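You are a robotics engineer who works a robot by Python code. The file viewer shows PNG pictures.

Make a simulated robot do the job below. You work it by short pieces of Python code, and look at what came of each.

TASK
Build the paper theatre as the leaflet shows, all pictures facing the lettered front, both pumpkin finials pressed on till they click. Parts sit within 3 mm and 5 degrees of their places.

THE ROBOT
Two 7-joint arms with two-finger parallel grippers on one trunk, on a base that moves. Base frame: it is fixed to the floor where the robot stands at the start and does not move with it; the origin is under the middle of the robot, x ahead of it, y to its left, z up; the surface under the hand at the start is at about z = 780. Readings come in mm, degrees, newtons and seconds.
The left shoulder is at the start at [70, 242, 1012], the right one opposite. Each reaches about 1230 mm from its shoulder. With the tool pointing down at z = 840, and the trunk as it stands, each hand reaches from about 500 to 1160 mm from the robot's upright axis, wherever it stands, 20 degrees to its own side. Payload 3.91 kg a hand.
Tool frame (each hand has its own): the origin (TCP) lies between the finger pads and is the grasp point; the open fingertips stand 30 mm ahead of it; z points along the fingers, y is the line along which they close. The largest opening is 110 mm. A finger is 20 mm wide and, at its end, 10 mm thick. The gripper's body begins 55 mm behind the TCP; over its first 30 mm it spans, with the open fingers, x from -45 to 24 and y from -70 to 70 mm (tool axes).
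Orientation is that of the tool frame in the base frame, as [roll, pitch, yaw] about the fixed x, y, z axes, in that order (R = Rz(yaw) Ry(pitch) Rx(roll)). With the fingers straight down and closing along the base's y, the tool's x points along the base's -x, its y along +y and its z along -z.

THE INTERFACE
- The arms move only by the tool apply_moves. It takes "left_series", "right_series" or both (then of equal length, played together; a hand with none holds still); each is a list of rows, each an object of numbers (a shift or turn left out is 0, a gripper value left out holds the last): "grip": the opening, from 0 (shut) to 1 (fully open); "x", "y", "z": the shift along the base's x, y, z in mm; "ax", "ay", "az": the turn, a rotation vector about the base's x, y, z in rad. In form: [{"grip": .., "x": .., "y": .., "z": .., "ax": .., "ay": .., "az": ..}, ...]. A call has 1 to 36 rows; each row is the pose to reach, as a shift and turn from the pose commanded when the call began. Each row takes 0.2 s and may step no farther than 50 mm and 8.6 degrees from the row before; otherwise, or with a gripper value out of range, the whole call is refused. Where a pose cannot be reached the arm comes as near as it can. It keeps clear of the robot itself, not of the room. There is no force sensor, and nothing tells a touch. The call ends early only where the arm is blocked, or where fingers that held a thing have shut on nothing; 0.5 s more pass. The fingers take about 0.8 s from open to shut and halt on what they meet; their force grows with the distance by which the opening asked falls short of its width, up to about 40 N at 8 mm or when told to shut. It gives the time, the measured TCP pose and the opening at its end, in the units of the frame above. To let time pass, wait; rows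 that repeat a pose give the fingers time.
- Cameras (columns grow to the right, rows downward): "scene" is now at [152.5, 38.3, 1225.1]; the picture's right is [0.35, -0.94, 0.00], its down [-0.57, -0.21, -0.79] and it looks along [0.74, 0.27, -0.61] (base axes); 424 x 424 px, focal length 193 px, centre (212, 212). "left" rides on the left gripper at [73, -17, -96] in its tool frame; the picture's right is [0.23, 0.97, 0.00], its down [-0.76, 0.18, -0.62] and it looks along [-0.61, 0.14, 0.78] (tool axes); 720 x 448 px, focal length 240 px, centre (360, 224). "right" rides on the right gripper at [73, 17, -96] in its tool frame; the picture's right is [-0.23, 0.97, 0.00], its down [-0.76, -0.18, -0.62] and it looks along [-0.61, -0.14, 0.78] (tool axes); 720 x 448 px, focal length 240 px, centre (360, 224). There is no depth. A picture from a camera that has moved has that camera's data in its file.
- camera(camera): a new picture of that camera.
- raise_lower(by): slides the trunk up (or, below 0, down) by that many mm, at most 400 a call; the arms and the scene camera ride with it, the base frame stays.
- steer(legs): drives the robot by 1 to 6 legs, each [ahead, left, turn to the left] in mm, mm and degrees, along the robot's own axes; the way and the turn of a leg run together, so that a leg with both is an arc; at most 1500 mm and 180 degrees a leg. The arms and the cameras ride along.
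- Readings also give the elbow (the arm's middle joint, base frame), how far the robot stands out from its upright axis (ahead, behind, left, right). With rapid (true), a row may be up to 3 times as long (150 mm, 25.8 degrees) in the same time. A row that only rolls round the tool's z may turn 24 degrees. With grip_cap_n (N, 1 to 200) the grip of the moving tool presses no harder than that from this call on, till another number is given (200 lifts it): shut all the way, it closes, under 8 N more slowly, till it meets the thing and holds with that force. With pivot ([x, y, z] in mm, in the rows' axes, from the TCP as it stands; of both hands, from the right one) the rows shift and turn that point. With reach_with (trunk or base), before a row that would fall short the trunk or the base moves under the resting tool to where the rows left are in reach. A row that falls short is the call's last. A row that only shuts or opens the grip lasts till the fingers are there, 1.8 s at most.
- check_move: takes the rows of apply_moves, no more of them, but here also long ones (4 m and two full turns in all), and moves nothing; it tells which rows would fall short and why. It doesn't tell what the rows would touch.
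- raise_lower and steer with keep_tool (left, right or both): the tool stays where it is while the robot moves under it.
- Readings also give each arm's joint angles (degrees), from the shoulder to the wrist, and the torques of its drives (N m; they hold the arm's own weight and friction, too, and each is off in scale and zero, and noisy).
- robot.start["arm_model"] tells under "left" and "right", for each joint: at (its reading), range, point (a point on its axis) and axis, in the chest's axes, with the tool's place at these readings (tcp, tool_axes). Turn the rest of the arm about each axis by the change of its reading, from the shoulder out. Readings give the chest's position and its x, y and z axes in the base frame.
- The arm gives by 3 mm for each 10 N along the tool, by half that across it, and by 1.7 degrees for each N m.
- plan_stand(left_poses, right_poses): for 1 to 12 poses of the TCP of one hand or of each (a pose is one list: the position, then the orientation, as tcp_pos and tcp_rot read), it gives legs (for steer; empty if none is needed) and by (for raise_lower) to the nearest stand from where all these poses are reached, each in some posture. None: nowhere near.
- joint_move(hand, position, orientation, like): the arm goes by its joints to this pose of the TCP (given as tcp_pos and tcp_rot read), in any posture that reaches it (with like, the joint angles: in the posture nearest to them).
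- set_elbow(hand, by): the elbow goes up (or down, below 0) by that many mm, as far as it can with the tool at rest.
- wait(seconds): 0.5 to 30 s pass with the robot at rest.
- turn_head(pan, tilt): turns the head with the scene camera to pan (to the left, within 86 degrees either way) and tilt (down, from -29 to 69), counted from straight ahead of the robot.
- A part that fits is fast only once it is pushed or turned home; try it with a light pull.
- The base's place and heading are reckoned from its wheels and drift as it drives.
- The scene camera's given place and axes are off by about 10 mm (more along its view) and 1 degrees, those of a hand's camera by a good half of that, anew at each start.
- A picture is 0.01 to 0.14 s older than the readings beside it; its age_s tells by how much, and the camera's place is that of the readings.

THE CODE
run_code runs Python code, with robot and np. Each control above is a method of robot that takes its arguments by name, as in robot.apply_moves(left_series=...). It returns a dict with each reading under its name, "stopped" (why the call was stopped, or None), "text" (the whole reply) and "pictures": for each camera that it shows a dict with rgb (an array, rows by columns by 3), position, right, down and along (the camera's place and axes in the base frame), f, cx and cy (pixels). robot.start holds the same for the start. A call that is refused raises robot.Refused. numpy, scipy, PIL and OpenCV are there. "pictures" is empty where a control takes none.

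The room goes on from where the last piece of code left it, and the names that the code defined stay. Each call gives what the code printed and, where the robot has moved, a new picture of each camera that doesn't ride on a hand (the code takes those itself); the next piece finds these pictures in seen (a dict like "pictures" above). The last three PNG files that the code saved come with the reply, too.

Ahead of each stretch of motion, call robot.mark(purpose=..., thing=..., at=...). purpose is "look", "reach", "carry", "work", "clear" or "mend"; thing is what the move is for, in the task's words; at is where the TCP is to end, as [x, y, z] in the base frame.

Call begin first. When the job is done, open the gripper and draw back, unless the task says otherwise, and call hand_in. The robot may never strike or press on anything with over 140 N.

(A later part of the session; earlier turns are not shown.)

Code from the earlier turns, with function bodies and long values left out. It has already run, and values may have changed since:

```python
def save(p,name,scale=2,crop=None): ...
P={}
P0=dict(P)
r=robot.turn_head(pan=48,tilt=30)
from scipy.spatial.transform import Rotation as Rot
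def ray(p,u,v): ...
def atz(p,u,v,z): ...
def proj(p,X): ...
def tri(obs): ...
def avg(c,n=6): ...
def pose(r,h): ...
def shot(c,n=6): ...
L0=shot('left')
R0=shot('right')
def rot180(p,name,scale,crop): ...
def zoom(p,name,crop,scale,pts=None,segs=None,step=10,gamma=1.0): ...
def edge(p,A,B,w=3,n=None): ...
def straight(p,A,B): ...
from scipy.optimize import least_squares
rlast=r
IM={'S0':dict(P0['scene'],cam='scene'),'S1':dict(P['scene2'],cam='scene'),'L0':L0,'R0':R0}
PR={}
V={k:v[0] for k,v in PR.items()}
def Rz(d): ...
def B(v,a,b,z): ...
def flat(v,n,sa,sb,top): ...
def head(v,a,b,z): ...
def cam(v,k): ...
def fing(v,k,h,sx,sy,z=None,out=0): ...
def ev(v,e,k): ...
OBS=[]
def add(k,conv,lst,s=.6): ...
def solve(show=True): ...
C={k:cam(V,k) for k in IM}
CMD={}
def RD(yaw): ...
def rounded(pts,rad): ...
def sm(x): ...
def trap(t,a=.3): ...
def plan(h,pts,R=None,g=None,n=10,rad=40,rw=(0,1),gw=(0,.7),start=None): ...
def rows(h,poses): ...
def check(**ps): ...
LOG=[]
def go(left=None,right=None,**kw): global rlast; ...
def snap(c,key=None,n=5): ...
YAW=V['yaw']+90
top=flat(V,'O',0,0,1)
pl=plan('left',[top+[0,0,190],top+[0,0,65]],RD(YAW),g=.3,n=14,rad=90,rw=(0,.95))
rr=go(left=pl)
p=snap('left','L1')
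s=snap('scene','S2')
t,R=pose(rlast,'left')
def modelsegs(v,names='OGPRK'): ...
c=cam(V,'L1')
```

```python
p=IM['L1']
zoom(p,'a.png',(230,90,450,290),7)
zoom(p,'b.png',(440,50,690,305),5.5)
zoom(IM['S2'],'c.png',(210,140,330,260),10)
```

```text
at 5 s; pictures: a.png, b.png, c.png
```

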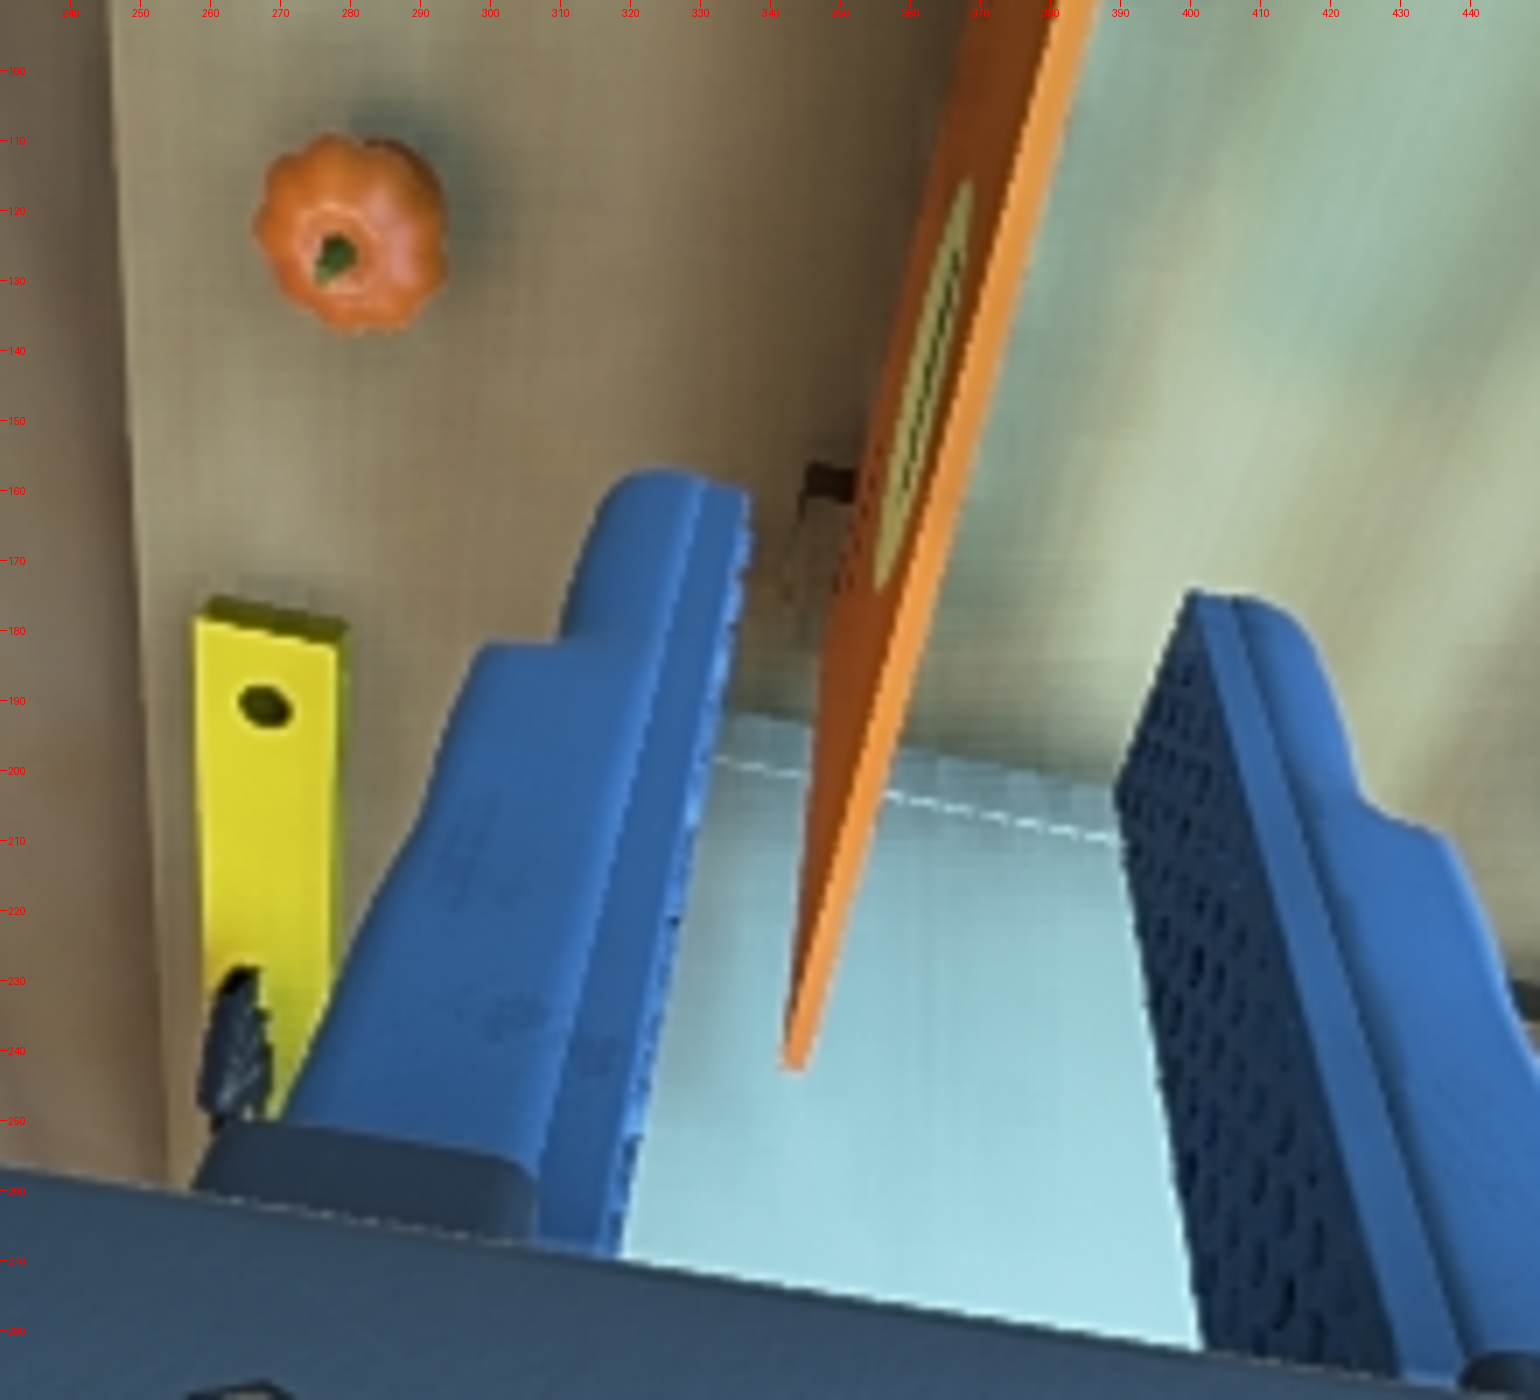

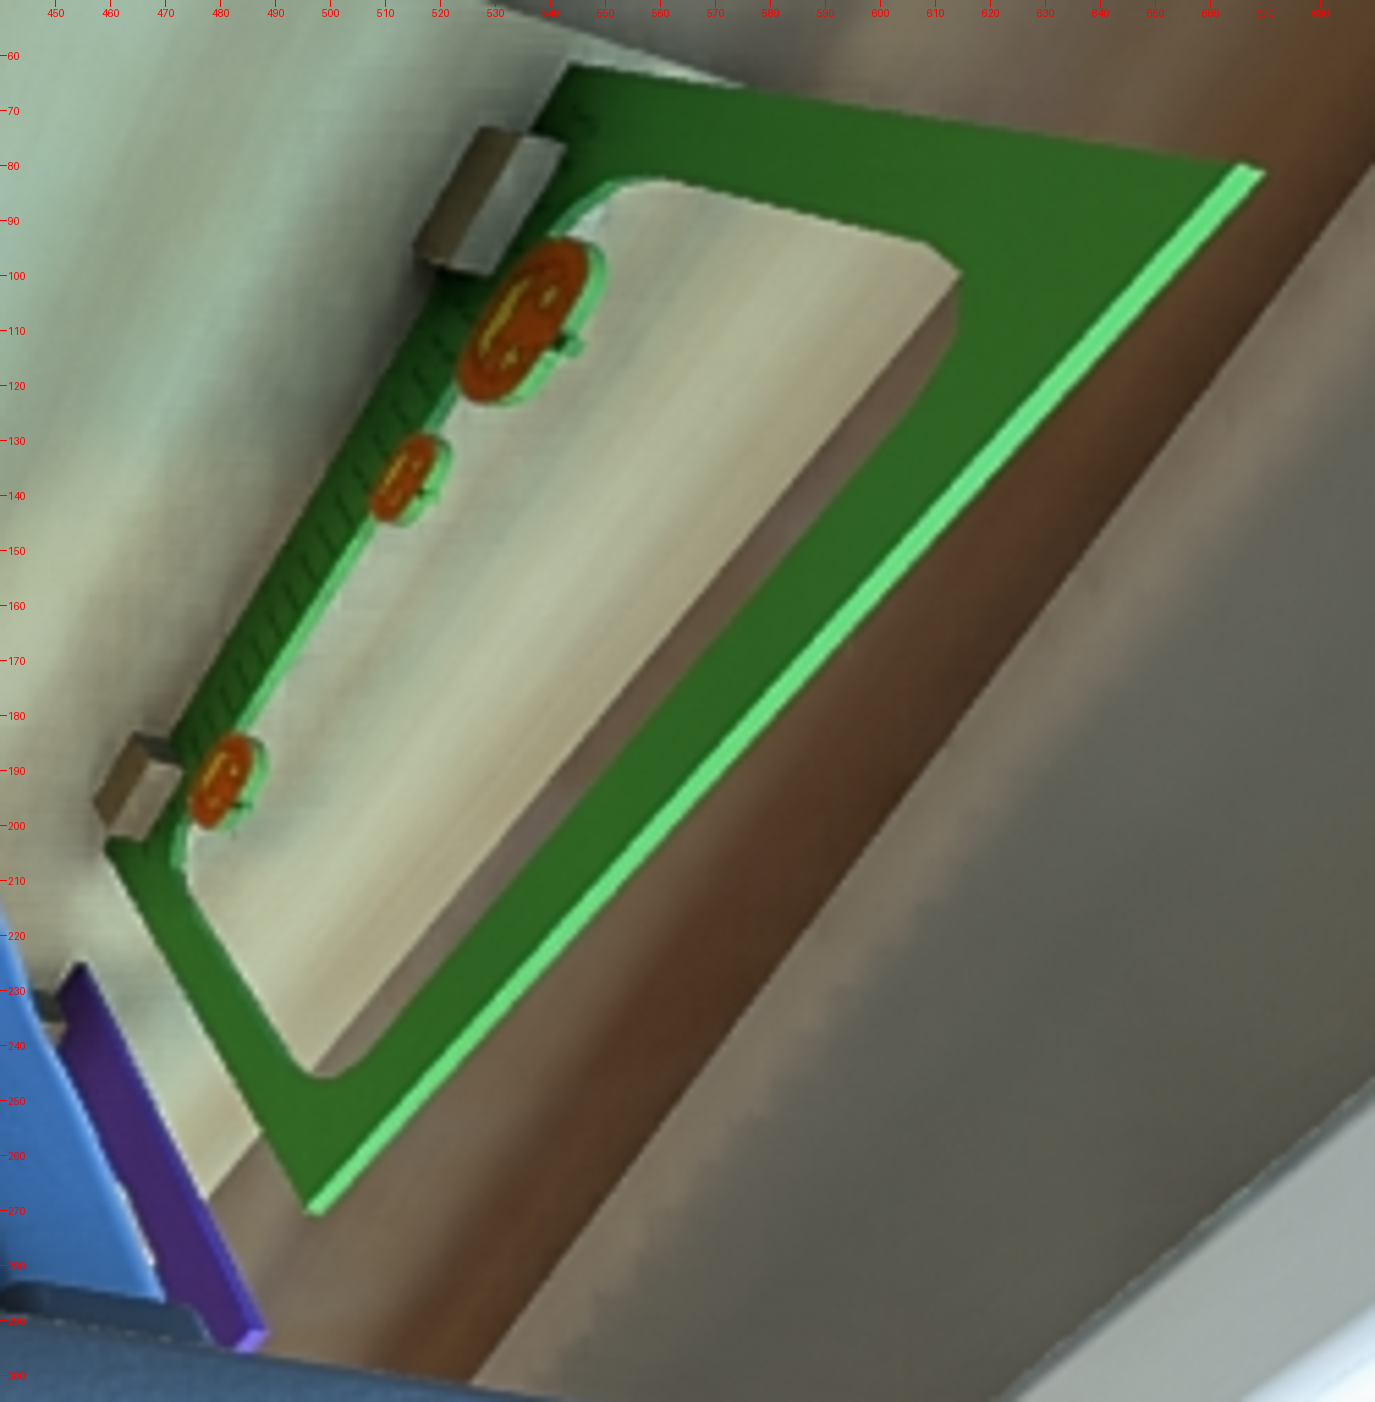

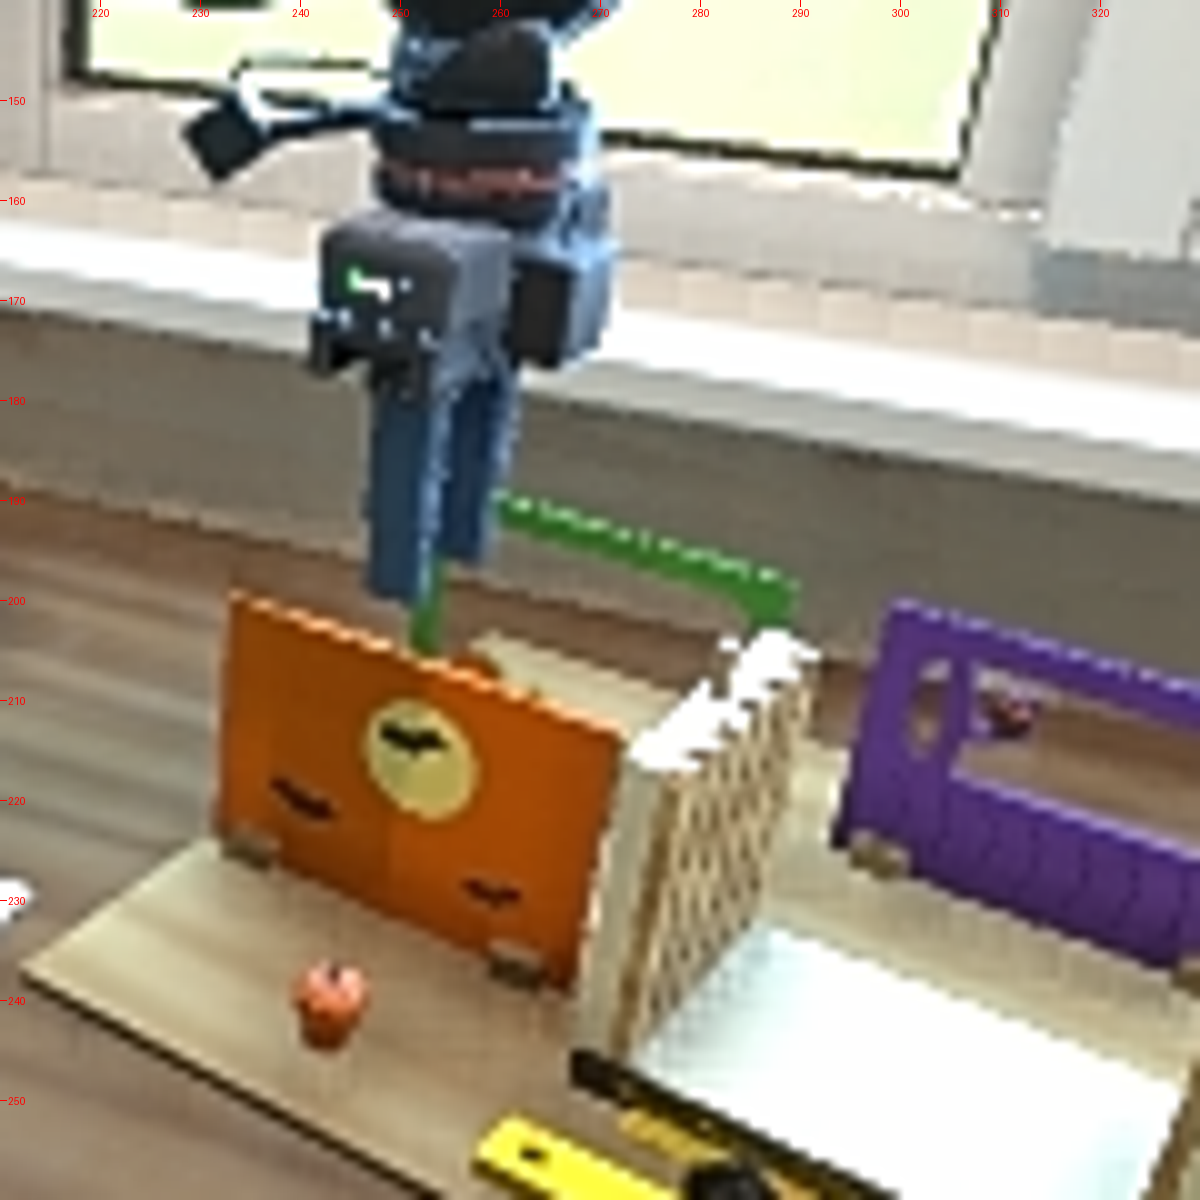

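```python
import time
def free(k,st=.35,sa=.06):
    for a in 'xyz':
        PR[k+'_d'+a]=(0,st);PR[k+'_a'+a]=(0,sa);V.setdefault(k+'_d'+a,0);V.setdefault(k+'_a'+a,0)
def par(**kw):
    for k,q in kw.items(): PR[k]=q;V.setdefault(k,q[0])
LIN=[]
def addline(k,ea,eb,A,Bp,w=2,s=.35):
    e=edge(IM[k],A,Bp,w)[:,:2];A=np.array(A,float);Bp=np.array(Bp,float);L=np.linalg.norm(Bp-A);t=(Bp-A)/L;nn=np.array([-t[1],t[0]])
    ss=(e-A)@t;o=(e-A)@nn;c=np.polyfit(ss,o,1)
    for i in range(4):
        d=abs(o-np.polyval(c,ss));m=d<max(.25,2*np.median(d));c=np.polyfit(ss[m],o[m],1)
    sd=np.std((o-np.polyval(c,ss))[m])
    if sd>.3: print('noisy',k,ea,eb,sd)
    LIN.append((k,ea+'-'+eb,compile(ea,'','eval'),compile(eb,'','eval'),np.array([A+nn*c[1],Bp+nn*np.polyval(c,L)]),s))
def autoline(k,ea,eb,t0=.05,t1=.95,w=2,s=.35):
    a,b=ev(V,ea,k),ev(V,eb,k);c=cam(V,k)
    addline(k,ea,eb,proj(c,a+(b-a)*t0),proj(c,a+(b-a)*t1),w,s)
class Track(dict):
    def __getitem__(s,k):
        x=dict.__getitem__(s,k);s.used.add(k);return x
def resk(v,k):
    c=cam(v,k);out=[np.zeros(0)]
    for kk,e,cc,uv,s in OBS:
        if kk==k: out.append((proj(c,ev(v,cc,k))-uv)/s)
    for kk,e,ca,cb,q,s in LIN:
        if kk==k:
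            n=np.cross(ev(v,ca,k)-c['position'],ev(v,cb,k)-c['position']);l=np.array([n@c['right'],n@c['down'],n@c['along']*c['f']]);l/=np.hypot(l[0],l[1])
            out.append(((q-[c['cx'],c['cy']])@l[:2]+l[2])/s)
    return np.concatenate(out)
def solve(show=True,it=5,only=None):
    keys=list(PR);idx={k:i for i,k in enumerate(keys)};mu=np.array([PR[k][0] for k in keys],float);sg=np.array([PR[k][1] for k in keys],float)
    ims=sorted({o[0] for o in OBS+LIN})
    for _ in range(it):
        x=np.array([V[k] for k in keys],float);Hh=np.diag(1/sg**2);g=(x-mu)/sg**2
        for k in ims:
            tv=Track(V);tv.used=set();r0=resk(tv,k);u=[q for q in tv.used if q in idx];J=np.zeros((len(r0),len(keys)))
            for q in u:
                v=dict(V);v[q]+=1e-3;J[:,idx[q]]=(resk(v,k)-r0)/1e-3
            w=1/np.sqrt(1+(r0/2)**2);Hh+=J.T@(J*w[:,None]);g+=J.T@(w*r0)
        dx=-np.linalg.solve(Hh,g);V.update(zip(keys,x+dx))
        if abs(dx).max()<.03: break
    sd=np.sqrt(np.diag(np.linalg.inv(Hh)))
    if show:
        print(' '.join(f'{k}={V[k]:.2f}±{s:.1f}' for k,s in zip(keys,sd) if (k.split('_')[0] not in IM if only is None else any(k.startswith(o) for o in only))))
        al=[]
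        for k in ims:
            rr=resk(V,k).reshape(-1,2);al.append(rr)
            for ob,q in zip([o for o in OBS if o[0]==k]+[o for o in LIN if o[0]==k],rr):
                if abs(q).max()>2.2: print('  out',k,ob[1],(q*ob[-1]).round(1))
        print('rms',np.concatenate(al).std())
for k in('L0','L1','R0','S0','S1'): free(k)
add('L1',lambda X,Y:(230+X/7,90+Y/7),[("H(HW,HL,HT)",337,646),("H(-HW,HL,HT)",194,617),("H(HW,HL,0)",351,621),("H(-HW,HL,0)",211,594),("H(0,PB,HT)",265,706),("B(pLa,pLb,pz)",351,234),("F('O',0,-1,1)",793,1071),("T('left',1,-1)",749,488),("T('left',1,1)",1192,590),("T('left',-1,1)",1114,790)])
add('L1',lambda X,Y:(440+X/5.5,50+Y/5.5),[("F('G',-1,1,0)",570,62),("F('G',-1,1,1)",1240,164),("F('G',1,1,1)",1267,171),("F('G',0,-1,1)",312,1212),("F('G',-1,-1,0)",103,850),("F('P',-1,1,0)",74,962),("F('P',1,1,1)",268,1332)])
autoline('L1',"F('O',1,1,1)","F('O',1,-1,1)",.1,.95,3)
autoline('L1',"F('O',-1,1,1)","F('O',-1,-1,1)",.1,.7,2)
autoline('L1',"B(ba0,270,0)","B(ba0,30,0)",.05,.95,3)
addline('L1',"B(10,bb1,0)","B(130,bb1,0)",(415,13),(520,47),3)
addline('L1',"B(ba1,0,0)","B(ba1,200,0)",(440+340/5.5,50+1040/5.5),(440+940/5.5,50+298/5.5),3)
autoline('L0',"B(ba0,260,0)","B(ba0,-100,0)",.05,.95,3)
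autoline('L0',"B(-70,bb1,0)","B(220,bb1,0)",.05,.95,3)
autoline('R0',"B(10,bb0,0)","B(220,bb0,0)",.05,.95,3)
autoline('R0',"B(ba1,-130,0)","B(ba1,150,0)",.05,.95,2)
autoline('S0',"B(ba0,bb0,0)","B(ba0,bb1,0)",.05,.95,1.5,.5)
t0=time.time();solve();print(time.time()-t0)
print({k:round(V[k],2) for k in V if k.startswith('L')})
t,R=pose(rlast,'left')
for sb in(-1,0,1): print(R.T@(flat(V,'O',0,sb,1)-t),R.T@(flat(V,'O',0,sb,0)-t))
```

```text
scene_tx=-9.69±2.3 scene_rx=0.07±0.2 scene_ty=-6.92±2.7 scene_ry=-0.59±0.2 scene_tz=15.52±3.7 scene_rz=-0.81±0.1 scene_f=0.96±0.6 left_tx=-2.03±0.4 left_rx=0.03±0.1 left_ty=1.07±0.7 left_ry=-0.11±0.1 left_tz=13.01±1.2 left_rz=-0.18±0.1 left_f=-0.28±0.3 right_tx=-5.80±0.6 right_rx=-0.22±0.2 right_ty=5.77±0.9 right_ry=0.03±0.2 right_tz=12.21±1.6 right_rz=0.48±0.1 right_f=-0.25±0.9 X=687.73±0.5 Y=279.66±0.5 Z=785.74±1.3 yaw=8.34±0.1 ba0=-130.04±0.5 ba1=229.88±0.9 bb0=-281.13±0.6 bb1=280.32±0.5 FW=162.33±0.4 FH=112.77±0.6 FT=3.14±0.2 Fz=-0.00±0.4 SD=54.61±0.4 SW=94.89±0.4 SH=132.11±0.7 SF=10.00±5.0 Ha=-105.15±0.5 Hb=-6.16±0.5 Hy=0.20±0.1 HL=103.14±0.4 HW=11.89±0.2 HT=9.02±0.6 PB=88.24±0.4 PH=151.90±1.0 fx=9.79±0.1 fy=0.58±0.2 fz=30.00±1.0 pLa=-90.47±0.6 pLb=170.86±0.7 pRa=-81.11±2.4 pRb=-170.71±1.1 pz=20.25±1.4 Oa=-9.54±0.7 Ob=195.48±0.5 Oy=0.01±0.1 Ol=-0.44±0.3 Ga=140.32±0.7 Gb=195.32±0.5 Gy=-0.07±0.2 Gl=-0.05±0.3 Pa=150.27±0.8 Pb=-0.28±0.6 Py=0.04±0.3 Pl=-0.01±0.4 Ra=141.52±0.8 Rb=-195.44±0.5 Ry=0.31±0.3 Rl=0.95±0.4 Ka=-1.02±1.1 Kb=-196.17±0.5 Ky=0.60±0.6 Kl=-0.44±0.4
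rms 0.4981259924730048
0.37206196784973145
{'L0_dx': np.float64(-0.44), 'L0_ax': np.float64(0.01), 'L0_dy': np.float64(-0.02), 'L0_ay': np.float64(0.04), 'L0_dz': np.float64(-0.01), 'L0_az': np.float64(-0.0), 'L1_dx': np.float64(0.08), 'L1_ax': np.float64(-0.04), 'L1_dy': np.float64(-0.45), 'L1_ay': np.float64(0.0), 'L1_dz': np.float64(0.0), 'L1_az': np.float64(0.0)}
[-80.06789678   0.90445029  65.38649463] [-80.07167008   1.97215836 178.15769893]
[ 1.09787083  1.25611831 65.38588085] [  1.09409754   2.32382638 178.15708515]
[82.26363845  1.60778634 65.38526707] [ 82.25986516   2.67549441 178.15647137]
at 5 s; pictures: none, as the robot has not moved
```

```python
def off(h):
    return CMD[h]['p']-np.array(rlast[h+'_tcp_pos'])
def hold(q,g): return [dict(q[-1],g=g)]
def mark(purpose,thing,at): robot.mark(purpose=purpose,thing=thing,at=[round(float(x),1) for x in at])
YAW=V['yaw']+90
tg=flat(V,'O',0,0,1)+[0.3,0,15]
pl=plan('left',[tg+off('left')],RD(YAW),g=.16,n=5,gw=(0,1))
mark('reach','orange moon flat',tg)
go(left=pl+hold(pl,0),grip_cap_n=25)
p=snap('left','L2');c=cam(V,'L2')
zoom(p,'a.png',(0,0,720,330),2.2,segs=[proj(c,q) for q in modelsegs(V)],step=20)
```

```text
left t 7.5 pos [649.7 469.8 915.2] err [-0.81 -2.86  1.85] roterr [-0.44  0.24 -0.14] w 1.7 
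  j [-28.9, 115.9, 26.9, 115.1, 108.7, -76.3, -46.5] tq [21.52, 18.2, 19.5, -7.58, -0.06, 0.5, -0.47] elbow [220.2, 724.3, 1217.1] chest [10.0, 1.2, 1010.3]
at 8 s; pictures: scene, a.png
```

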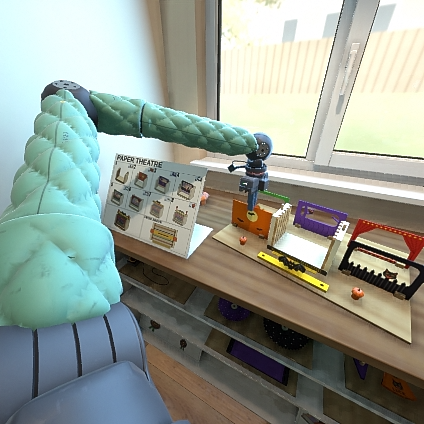

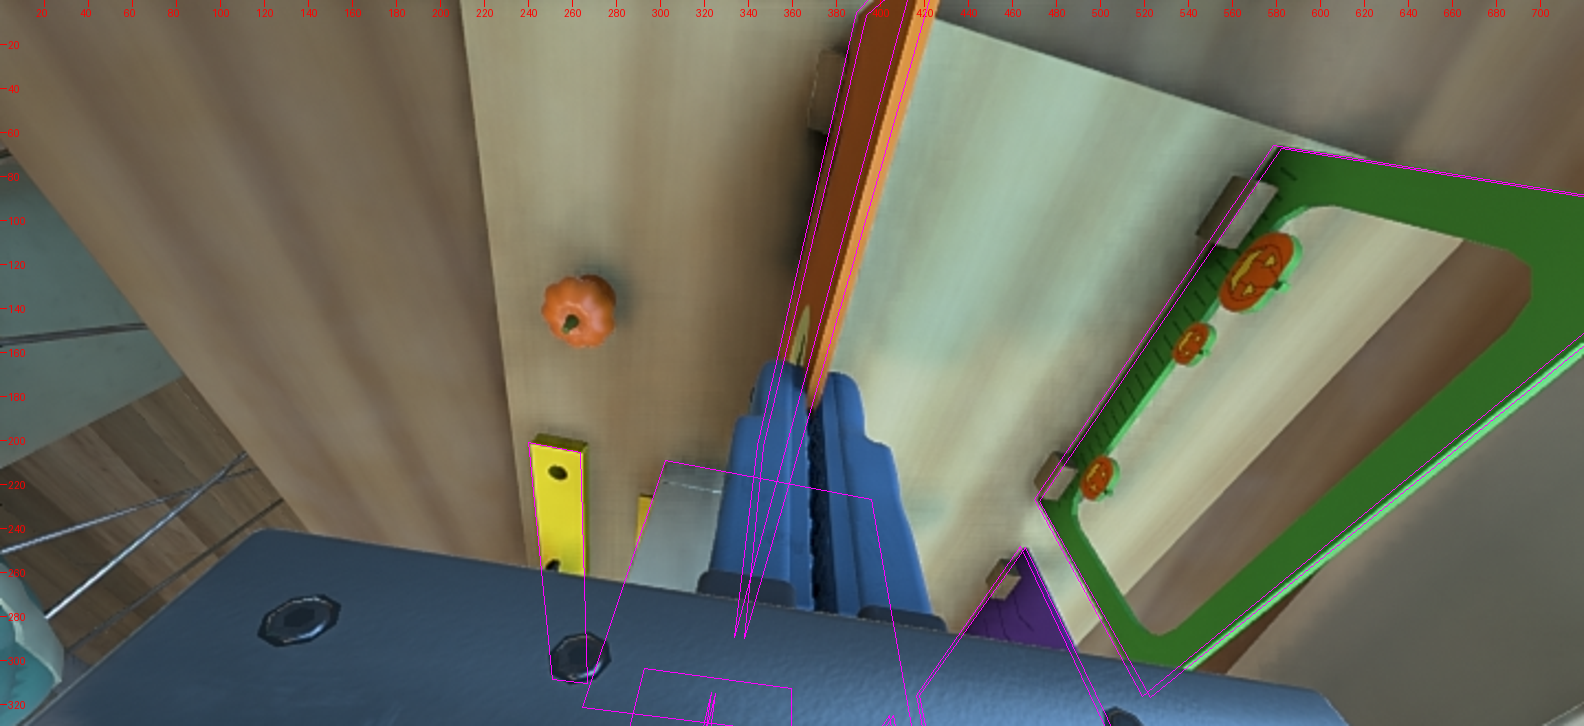

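```python
for k in('L0','L1','L2'):
    p=IM[k];t,R=pose(p['r'],'left');Rc=np.stack([p['right'],p['down'],p['along']],1)
    print(k,(R.T@(p['position']-t)).round(2),Rot.from_matrix(R.T@Rc).as_rotvec(degrees=True).round(2),p['position'])
time.sleep(1)
q=robot.camera(camera='left')['pictures']['left'];print(q['position'],q['along'],IM['L2']['along'])
print(robot.check_move(left_series=[dict(z=10)]))
p=IM['L2']
zoom(p,'a.png',(220,100,440,300),7)
zoom(p,'b.png',(440,50,720,325),5)
```

```text
L0 [ 71.47 -17.07 -97.45] [-32.51 -25.81  73.79] [ 495.2  583.6 1200.9]
L1 [ 72.21 -16.86 -97.57] [-32.4  -25.79  73.82] [ 620.8  539.2 1061.5]
L2 [ 74.05 -16.41 -97.33] [-32.57 -25.59  73.87] [ 623.3  541.5 1012.1]
[ 623.3  541.5 1012.1] [ 0.2254 -0.5846 -0.7794] [ 0.2254 -0.5846 -0.7794]
{'stopped': None, 'text': 'every row is in reach', 'every row is in reach': '', 'pictures': {}}
at 8 s; pictures: scene, a.png, b.png
```

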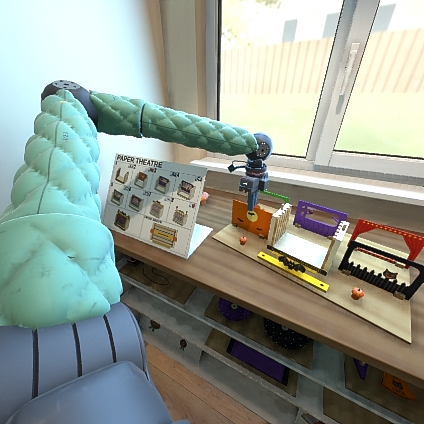

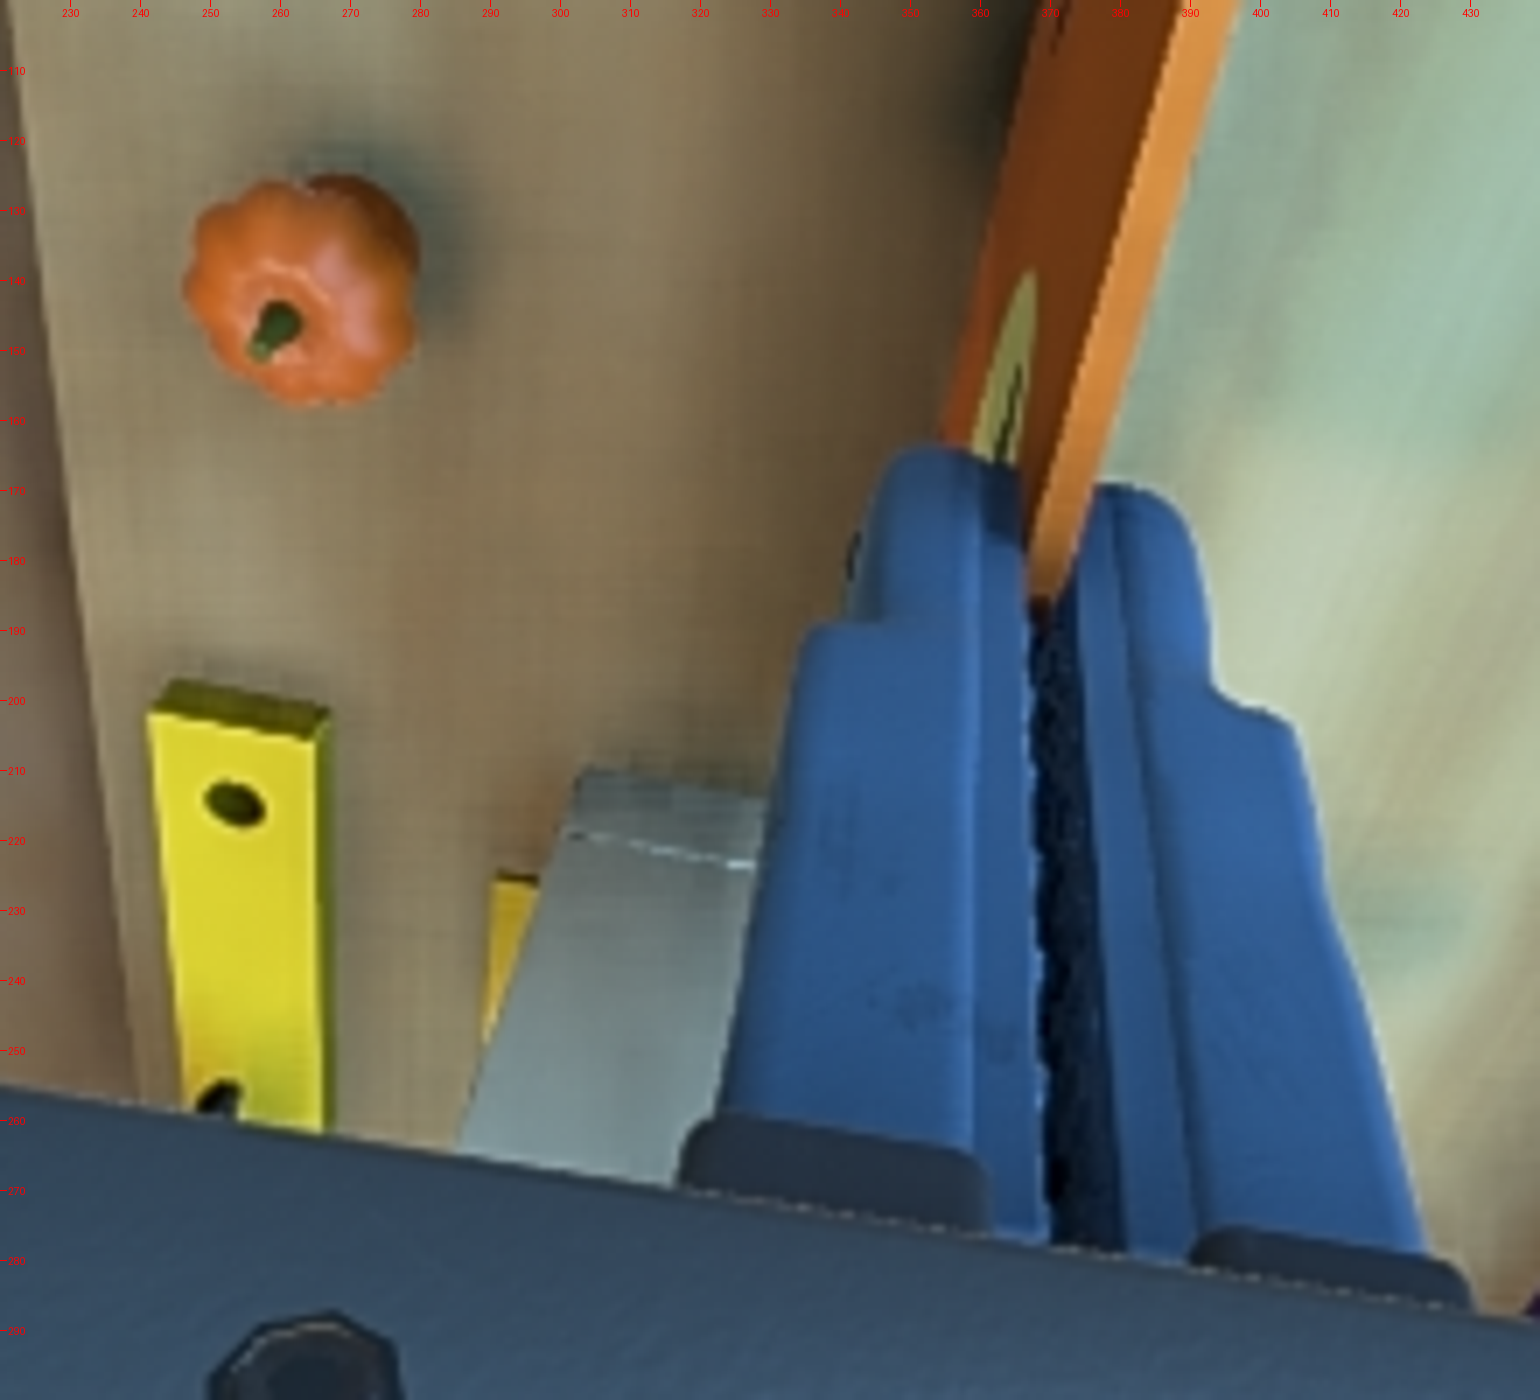

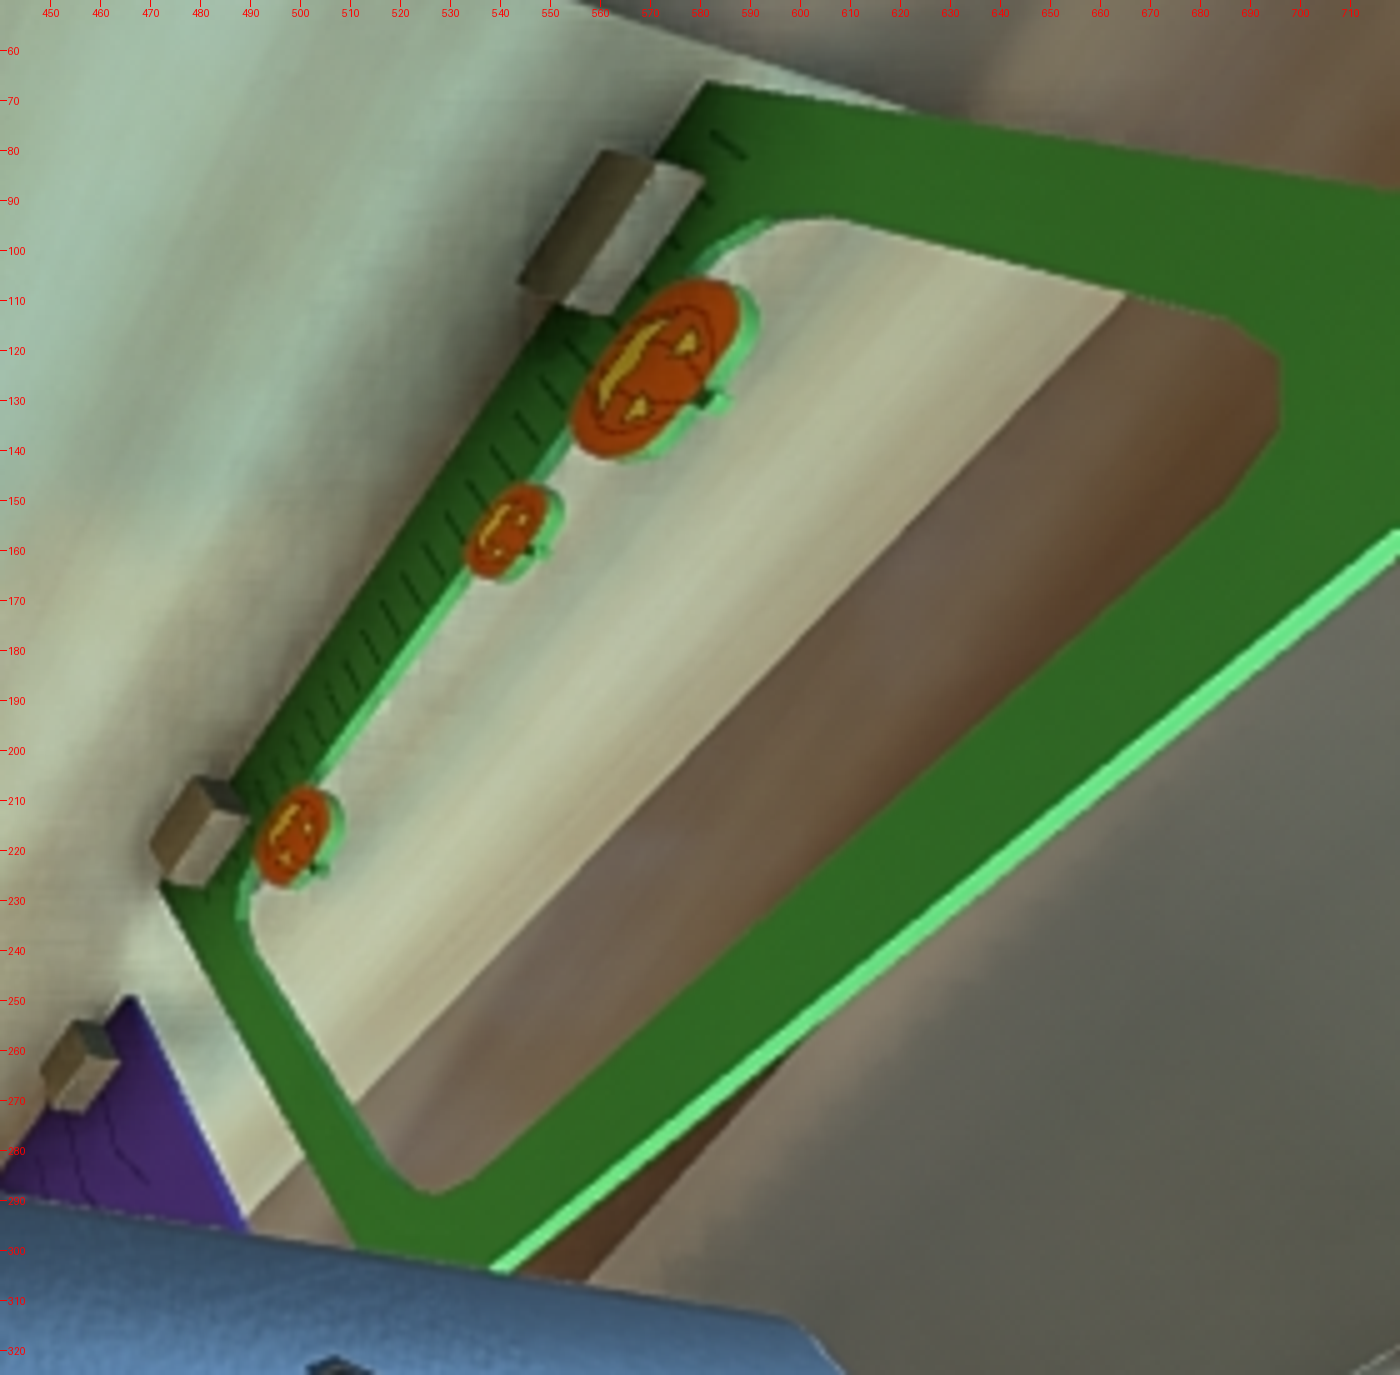

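```python
free('L2',3,.5)
add('L2',lambda X,Y:(220+X/7,100+Y/7),[("H(HW,HL,HT)",313,741),("H(-HW,HL,HT)",146,712),("H(HW,HL,0)",332,708),("H(-HW,HL,0)",172,679),("H(0,PB,HT)",235,804),("B(pLa,pLb,pz)",300,294),("B(-SD,SW,0)",583,765)])
add('L2',lambda X,Y:(440+X/5,50+Y/5),[("F('G',-1,1,0)",705,81),("F('G',-1,-1,0)",157,888),("F('P',-1,1,0)",125,994)])
autoline('L2',"B(ba0,260,0)","B(ba0,70,0)",.05,.95,3)
addline('L2',"B(10,bb1,0)","B(130,bb1,0)",(430,10),(550,49),3)
addline('L2',"B(ba1,0,0)","B(ba1,200,0)",(440+380/5,50+1075/5),(440+1100/5,50+325/5),3)
autoline('L2',"F('G',1,-1,1)","F('G',1,1,1)",.2,.7,2)
autoline('L2',"F('G',-1,1,0)","F('G',-1,1,1)",.35,.7,3)
autoline('L2',"F('G',-1,-1,0)","F('G',-1,-1,1)",.1,.8,3)
solve(only=['L2','left'])
MOUNT={}
for h,s in(('left',-1),('right',1)):
    a=np.radians(13.1);e=np.radians(38.5)
    rt=np.array([-s*np.sin(a),np.cos(a),0]);al=np.array([-np.cos(a)*np.sin(e),-s*np.sin(a)*np.sin(e),np.cos(e)])
    MOUNT[h]=(np.array([73,17*s,-96.]),np.stack([rt,np.cross(al,rt),al],1))
def tcp(k,v=None):
    p=IM[k] if isinstance(k,str) else k;m,Rm=MOUNT[p['cam']]
    Rc=np.stack([p['right'],p['down'],p['along']],1);t=np.array(p['position'])
    if v is not None and k+'_dx' in v:
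        t=t+[v[k+'_dx'],v[k+'_dy'],v[k+'_dz']];Rc=Rot.from_rotvec(np.radians([v[k+'_ax'],v[k+'_ay'],v[k+'_az']])).as_matrix()@Rc
    R=Rc@Rm.T;return t-R@m,R
for k in('L0','L1','L2'):
    f=lambda q:(q[0].round(1),(Rot.from_matrix(q[1])*RD(IM[k]['r']['left_tcp_rot'][2]).inv()).as_rotvec(degrees=True).round(2))
    print(k,'reading',*f(pose(IM[k]['r'],'left')),'cam',*f(tcp(k)),'vis',*f(tcp(k,V)))
print(CMD['left']['p'])
```

```text
noisy L2 F('G',1,-1,1) F('G',1,1,1) 0.6477141951938727
left_tx=-1.97±0.4 left_rx=0.04±0.1 left_ty=1.11±0.7 left_ry=-0.13±0.1 left_tz=12.79±1.1 left_rz=-0.18±0.1 left_f=-0.11±0.3 L2_dx=-0.14±0.7 L2_ax=0.05±0.1 L2_dy=-0.48±0.6 L2_ay=0.20±0.1 L2_dz=0.33±0.5 L2_az=-0.04±0.1
  out L2 F('G',1,-1,1)-F('G',1,1,1) [ 1.7 -3.3]
  out S0 F('O',-1,-1,0) [1.3 0.5]
rms 0.8136609126323212
L0 reading [ 566.5  600.5 1103.3] [-0.1  0.1  0. ] cam [ 568.1  600.5 1104.8] [-0.09  0.04  0.  ] vis [ 567.6  600.5 1104.8] [-0.09  0.08  0.  ]
L1 reading [648.1 470.3 963.9] [-0.01  0.1   0.  ] cam [648.3 469.6 965.4] [ 0.    0.14 -0.02] vis [648.3 469.  965.4] [-0.03  0.14 -0.02]
L2 reading [649.7 469.8 915.2] [-0.44  0.24 -0.  ] cam [650.4 471.1 916.5] [-0.34  0.06  0.01] vis [649.9 470.7 916.7] [-0.29  0.26 -0.02]
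[650.51184574 472.65585906 913.34562622]
at 8 s; pictures: none, as the robot has not moved
```

```python
LIN[:]=[l for l in LIN if not(l[0]=='L2' and l[1].startswith("F('G',1,-1,1)"))]
for k in('L0','L1','L2','R0'): free(k,.5,.1)
solve(only=['L2','O','X','Y','Z','yaw'])
def toB(X,v=V): return Rz(v['yaw']).T@(np.array(X)-[v['X'],v['Y'],v['Z']])
HELD={}
def grabbed(k,n):
    t,R=tcp(k,V);Q={}
    for sb in(-1,1):
        for tp in(0,1):
            q=R.T@(flat(V,n,0,sb,tp)-t);print(sb,tp,q.round(2));Q[sb,tp]=q
    HELD[n]=Q
grabbed('L2','O')
p0=CMD['left']['p'];b0=toB(p0);print(b0)
pts=[p0+[0,0,45],B(V,35,b0[1],b0[2]+165),B(V,40,35,b0[2]+160)]
pl=plan('left',pts,n=14,rad=[20,30])
for q in pl: print(toB(q['p']).round()-[0,0,round(b0[2])])
mark('carry','orange moon flat',B(V,40,0,b0[2]+10))
go(left=pl)
p=snap('left','L3');c=cam(V,'L3')
zoom(p,'a.png',(0,0,720,330),2.2,segs=[proj(c,q) for q in modelsegs(V,'GPRK')],step=20)
zoom(p,'b.png',(220,0,460,240),6)
```

```text
X=687.75±0.5 Y=279.57±0.4 Z=785.59±1.3 yaw=8.33±0.1 Oa=-9.51±0.7 Ob=195.47±0.5 Oy=0.02±0.1 Ol=-0.46±0.3 L2_dx=-0.37±0.4 L2_ax=-0.02±0.1 L2_dy=-0.22±0.4 L2_ay=0.08±0.1 L2_dz=-0.16±0.4 L2_az=-0.01±0.1
rms 0.47997752002564975
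-1 0 [-79.64   0.84 131.21]
-1 1 [-80.31  -0.43  18.36]
1 0 [ 82.66   0.39 130.25]
1 1 [81.99 -0.88 17.4 ]
[ -8.86078006 196.44588479 127.75264647]
[ -9. 196.   4.]
[ -9. 196.  15.]
[ -8. 196.  35.]
[ -3. 196.  62.]
[  9. 196.  92.]
[ 20. 196. 123.]
[ 31. 192. 154.]
[ 36. 163. 164.]
[ 37. 130. 163.]
[ 38.  98. 162.]
[ 39.  70. 161.]
[ 40.  51. 160.]
[ 40.  39. 160.]
[ 40.  35. 160.]
left t 10.6 pos [ 721.8  318.6 1075.7] err [-0.45 -1.39  2.35] roterr [-0.42  0.14 -0.04] w 1.7 
  j [-31.7, 135.3, 39.9, 104.7, 125.9, -79.6, -42.7] tq [28.96, 10.26, 16.64, -13.55, -0.04, 0.59, -0.18] elbow [305.3, 606.7, 1342.4] chest [9.8, 2.6, 1010.1]
at 11 s; pictures: scene, a.png, b.png
```

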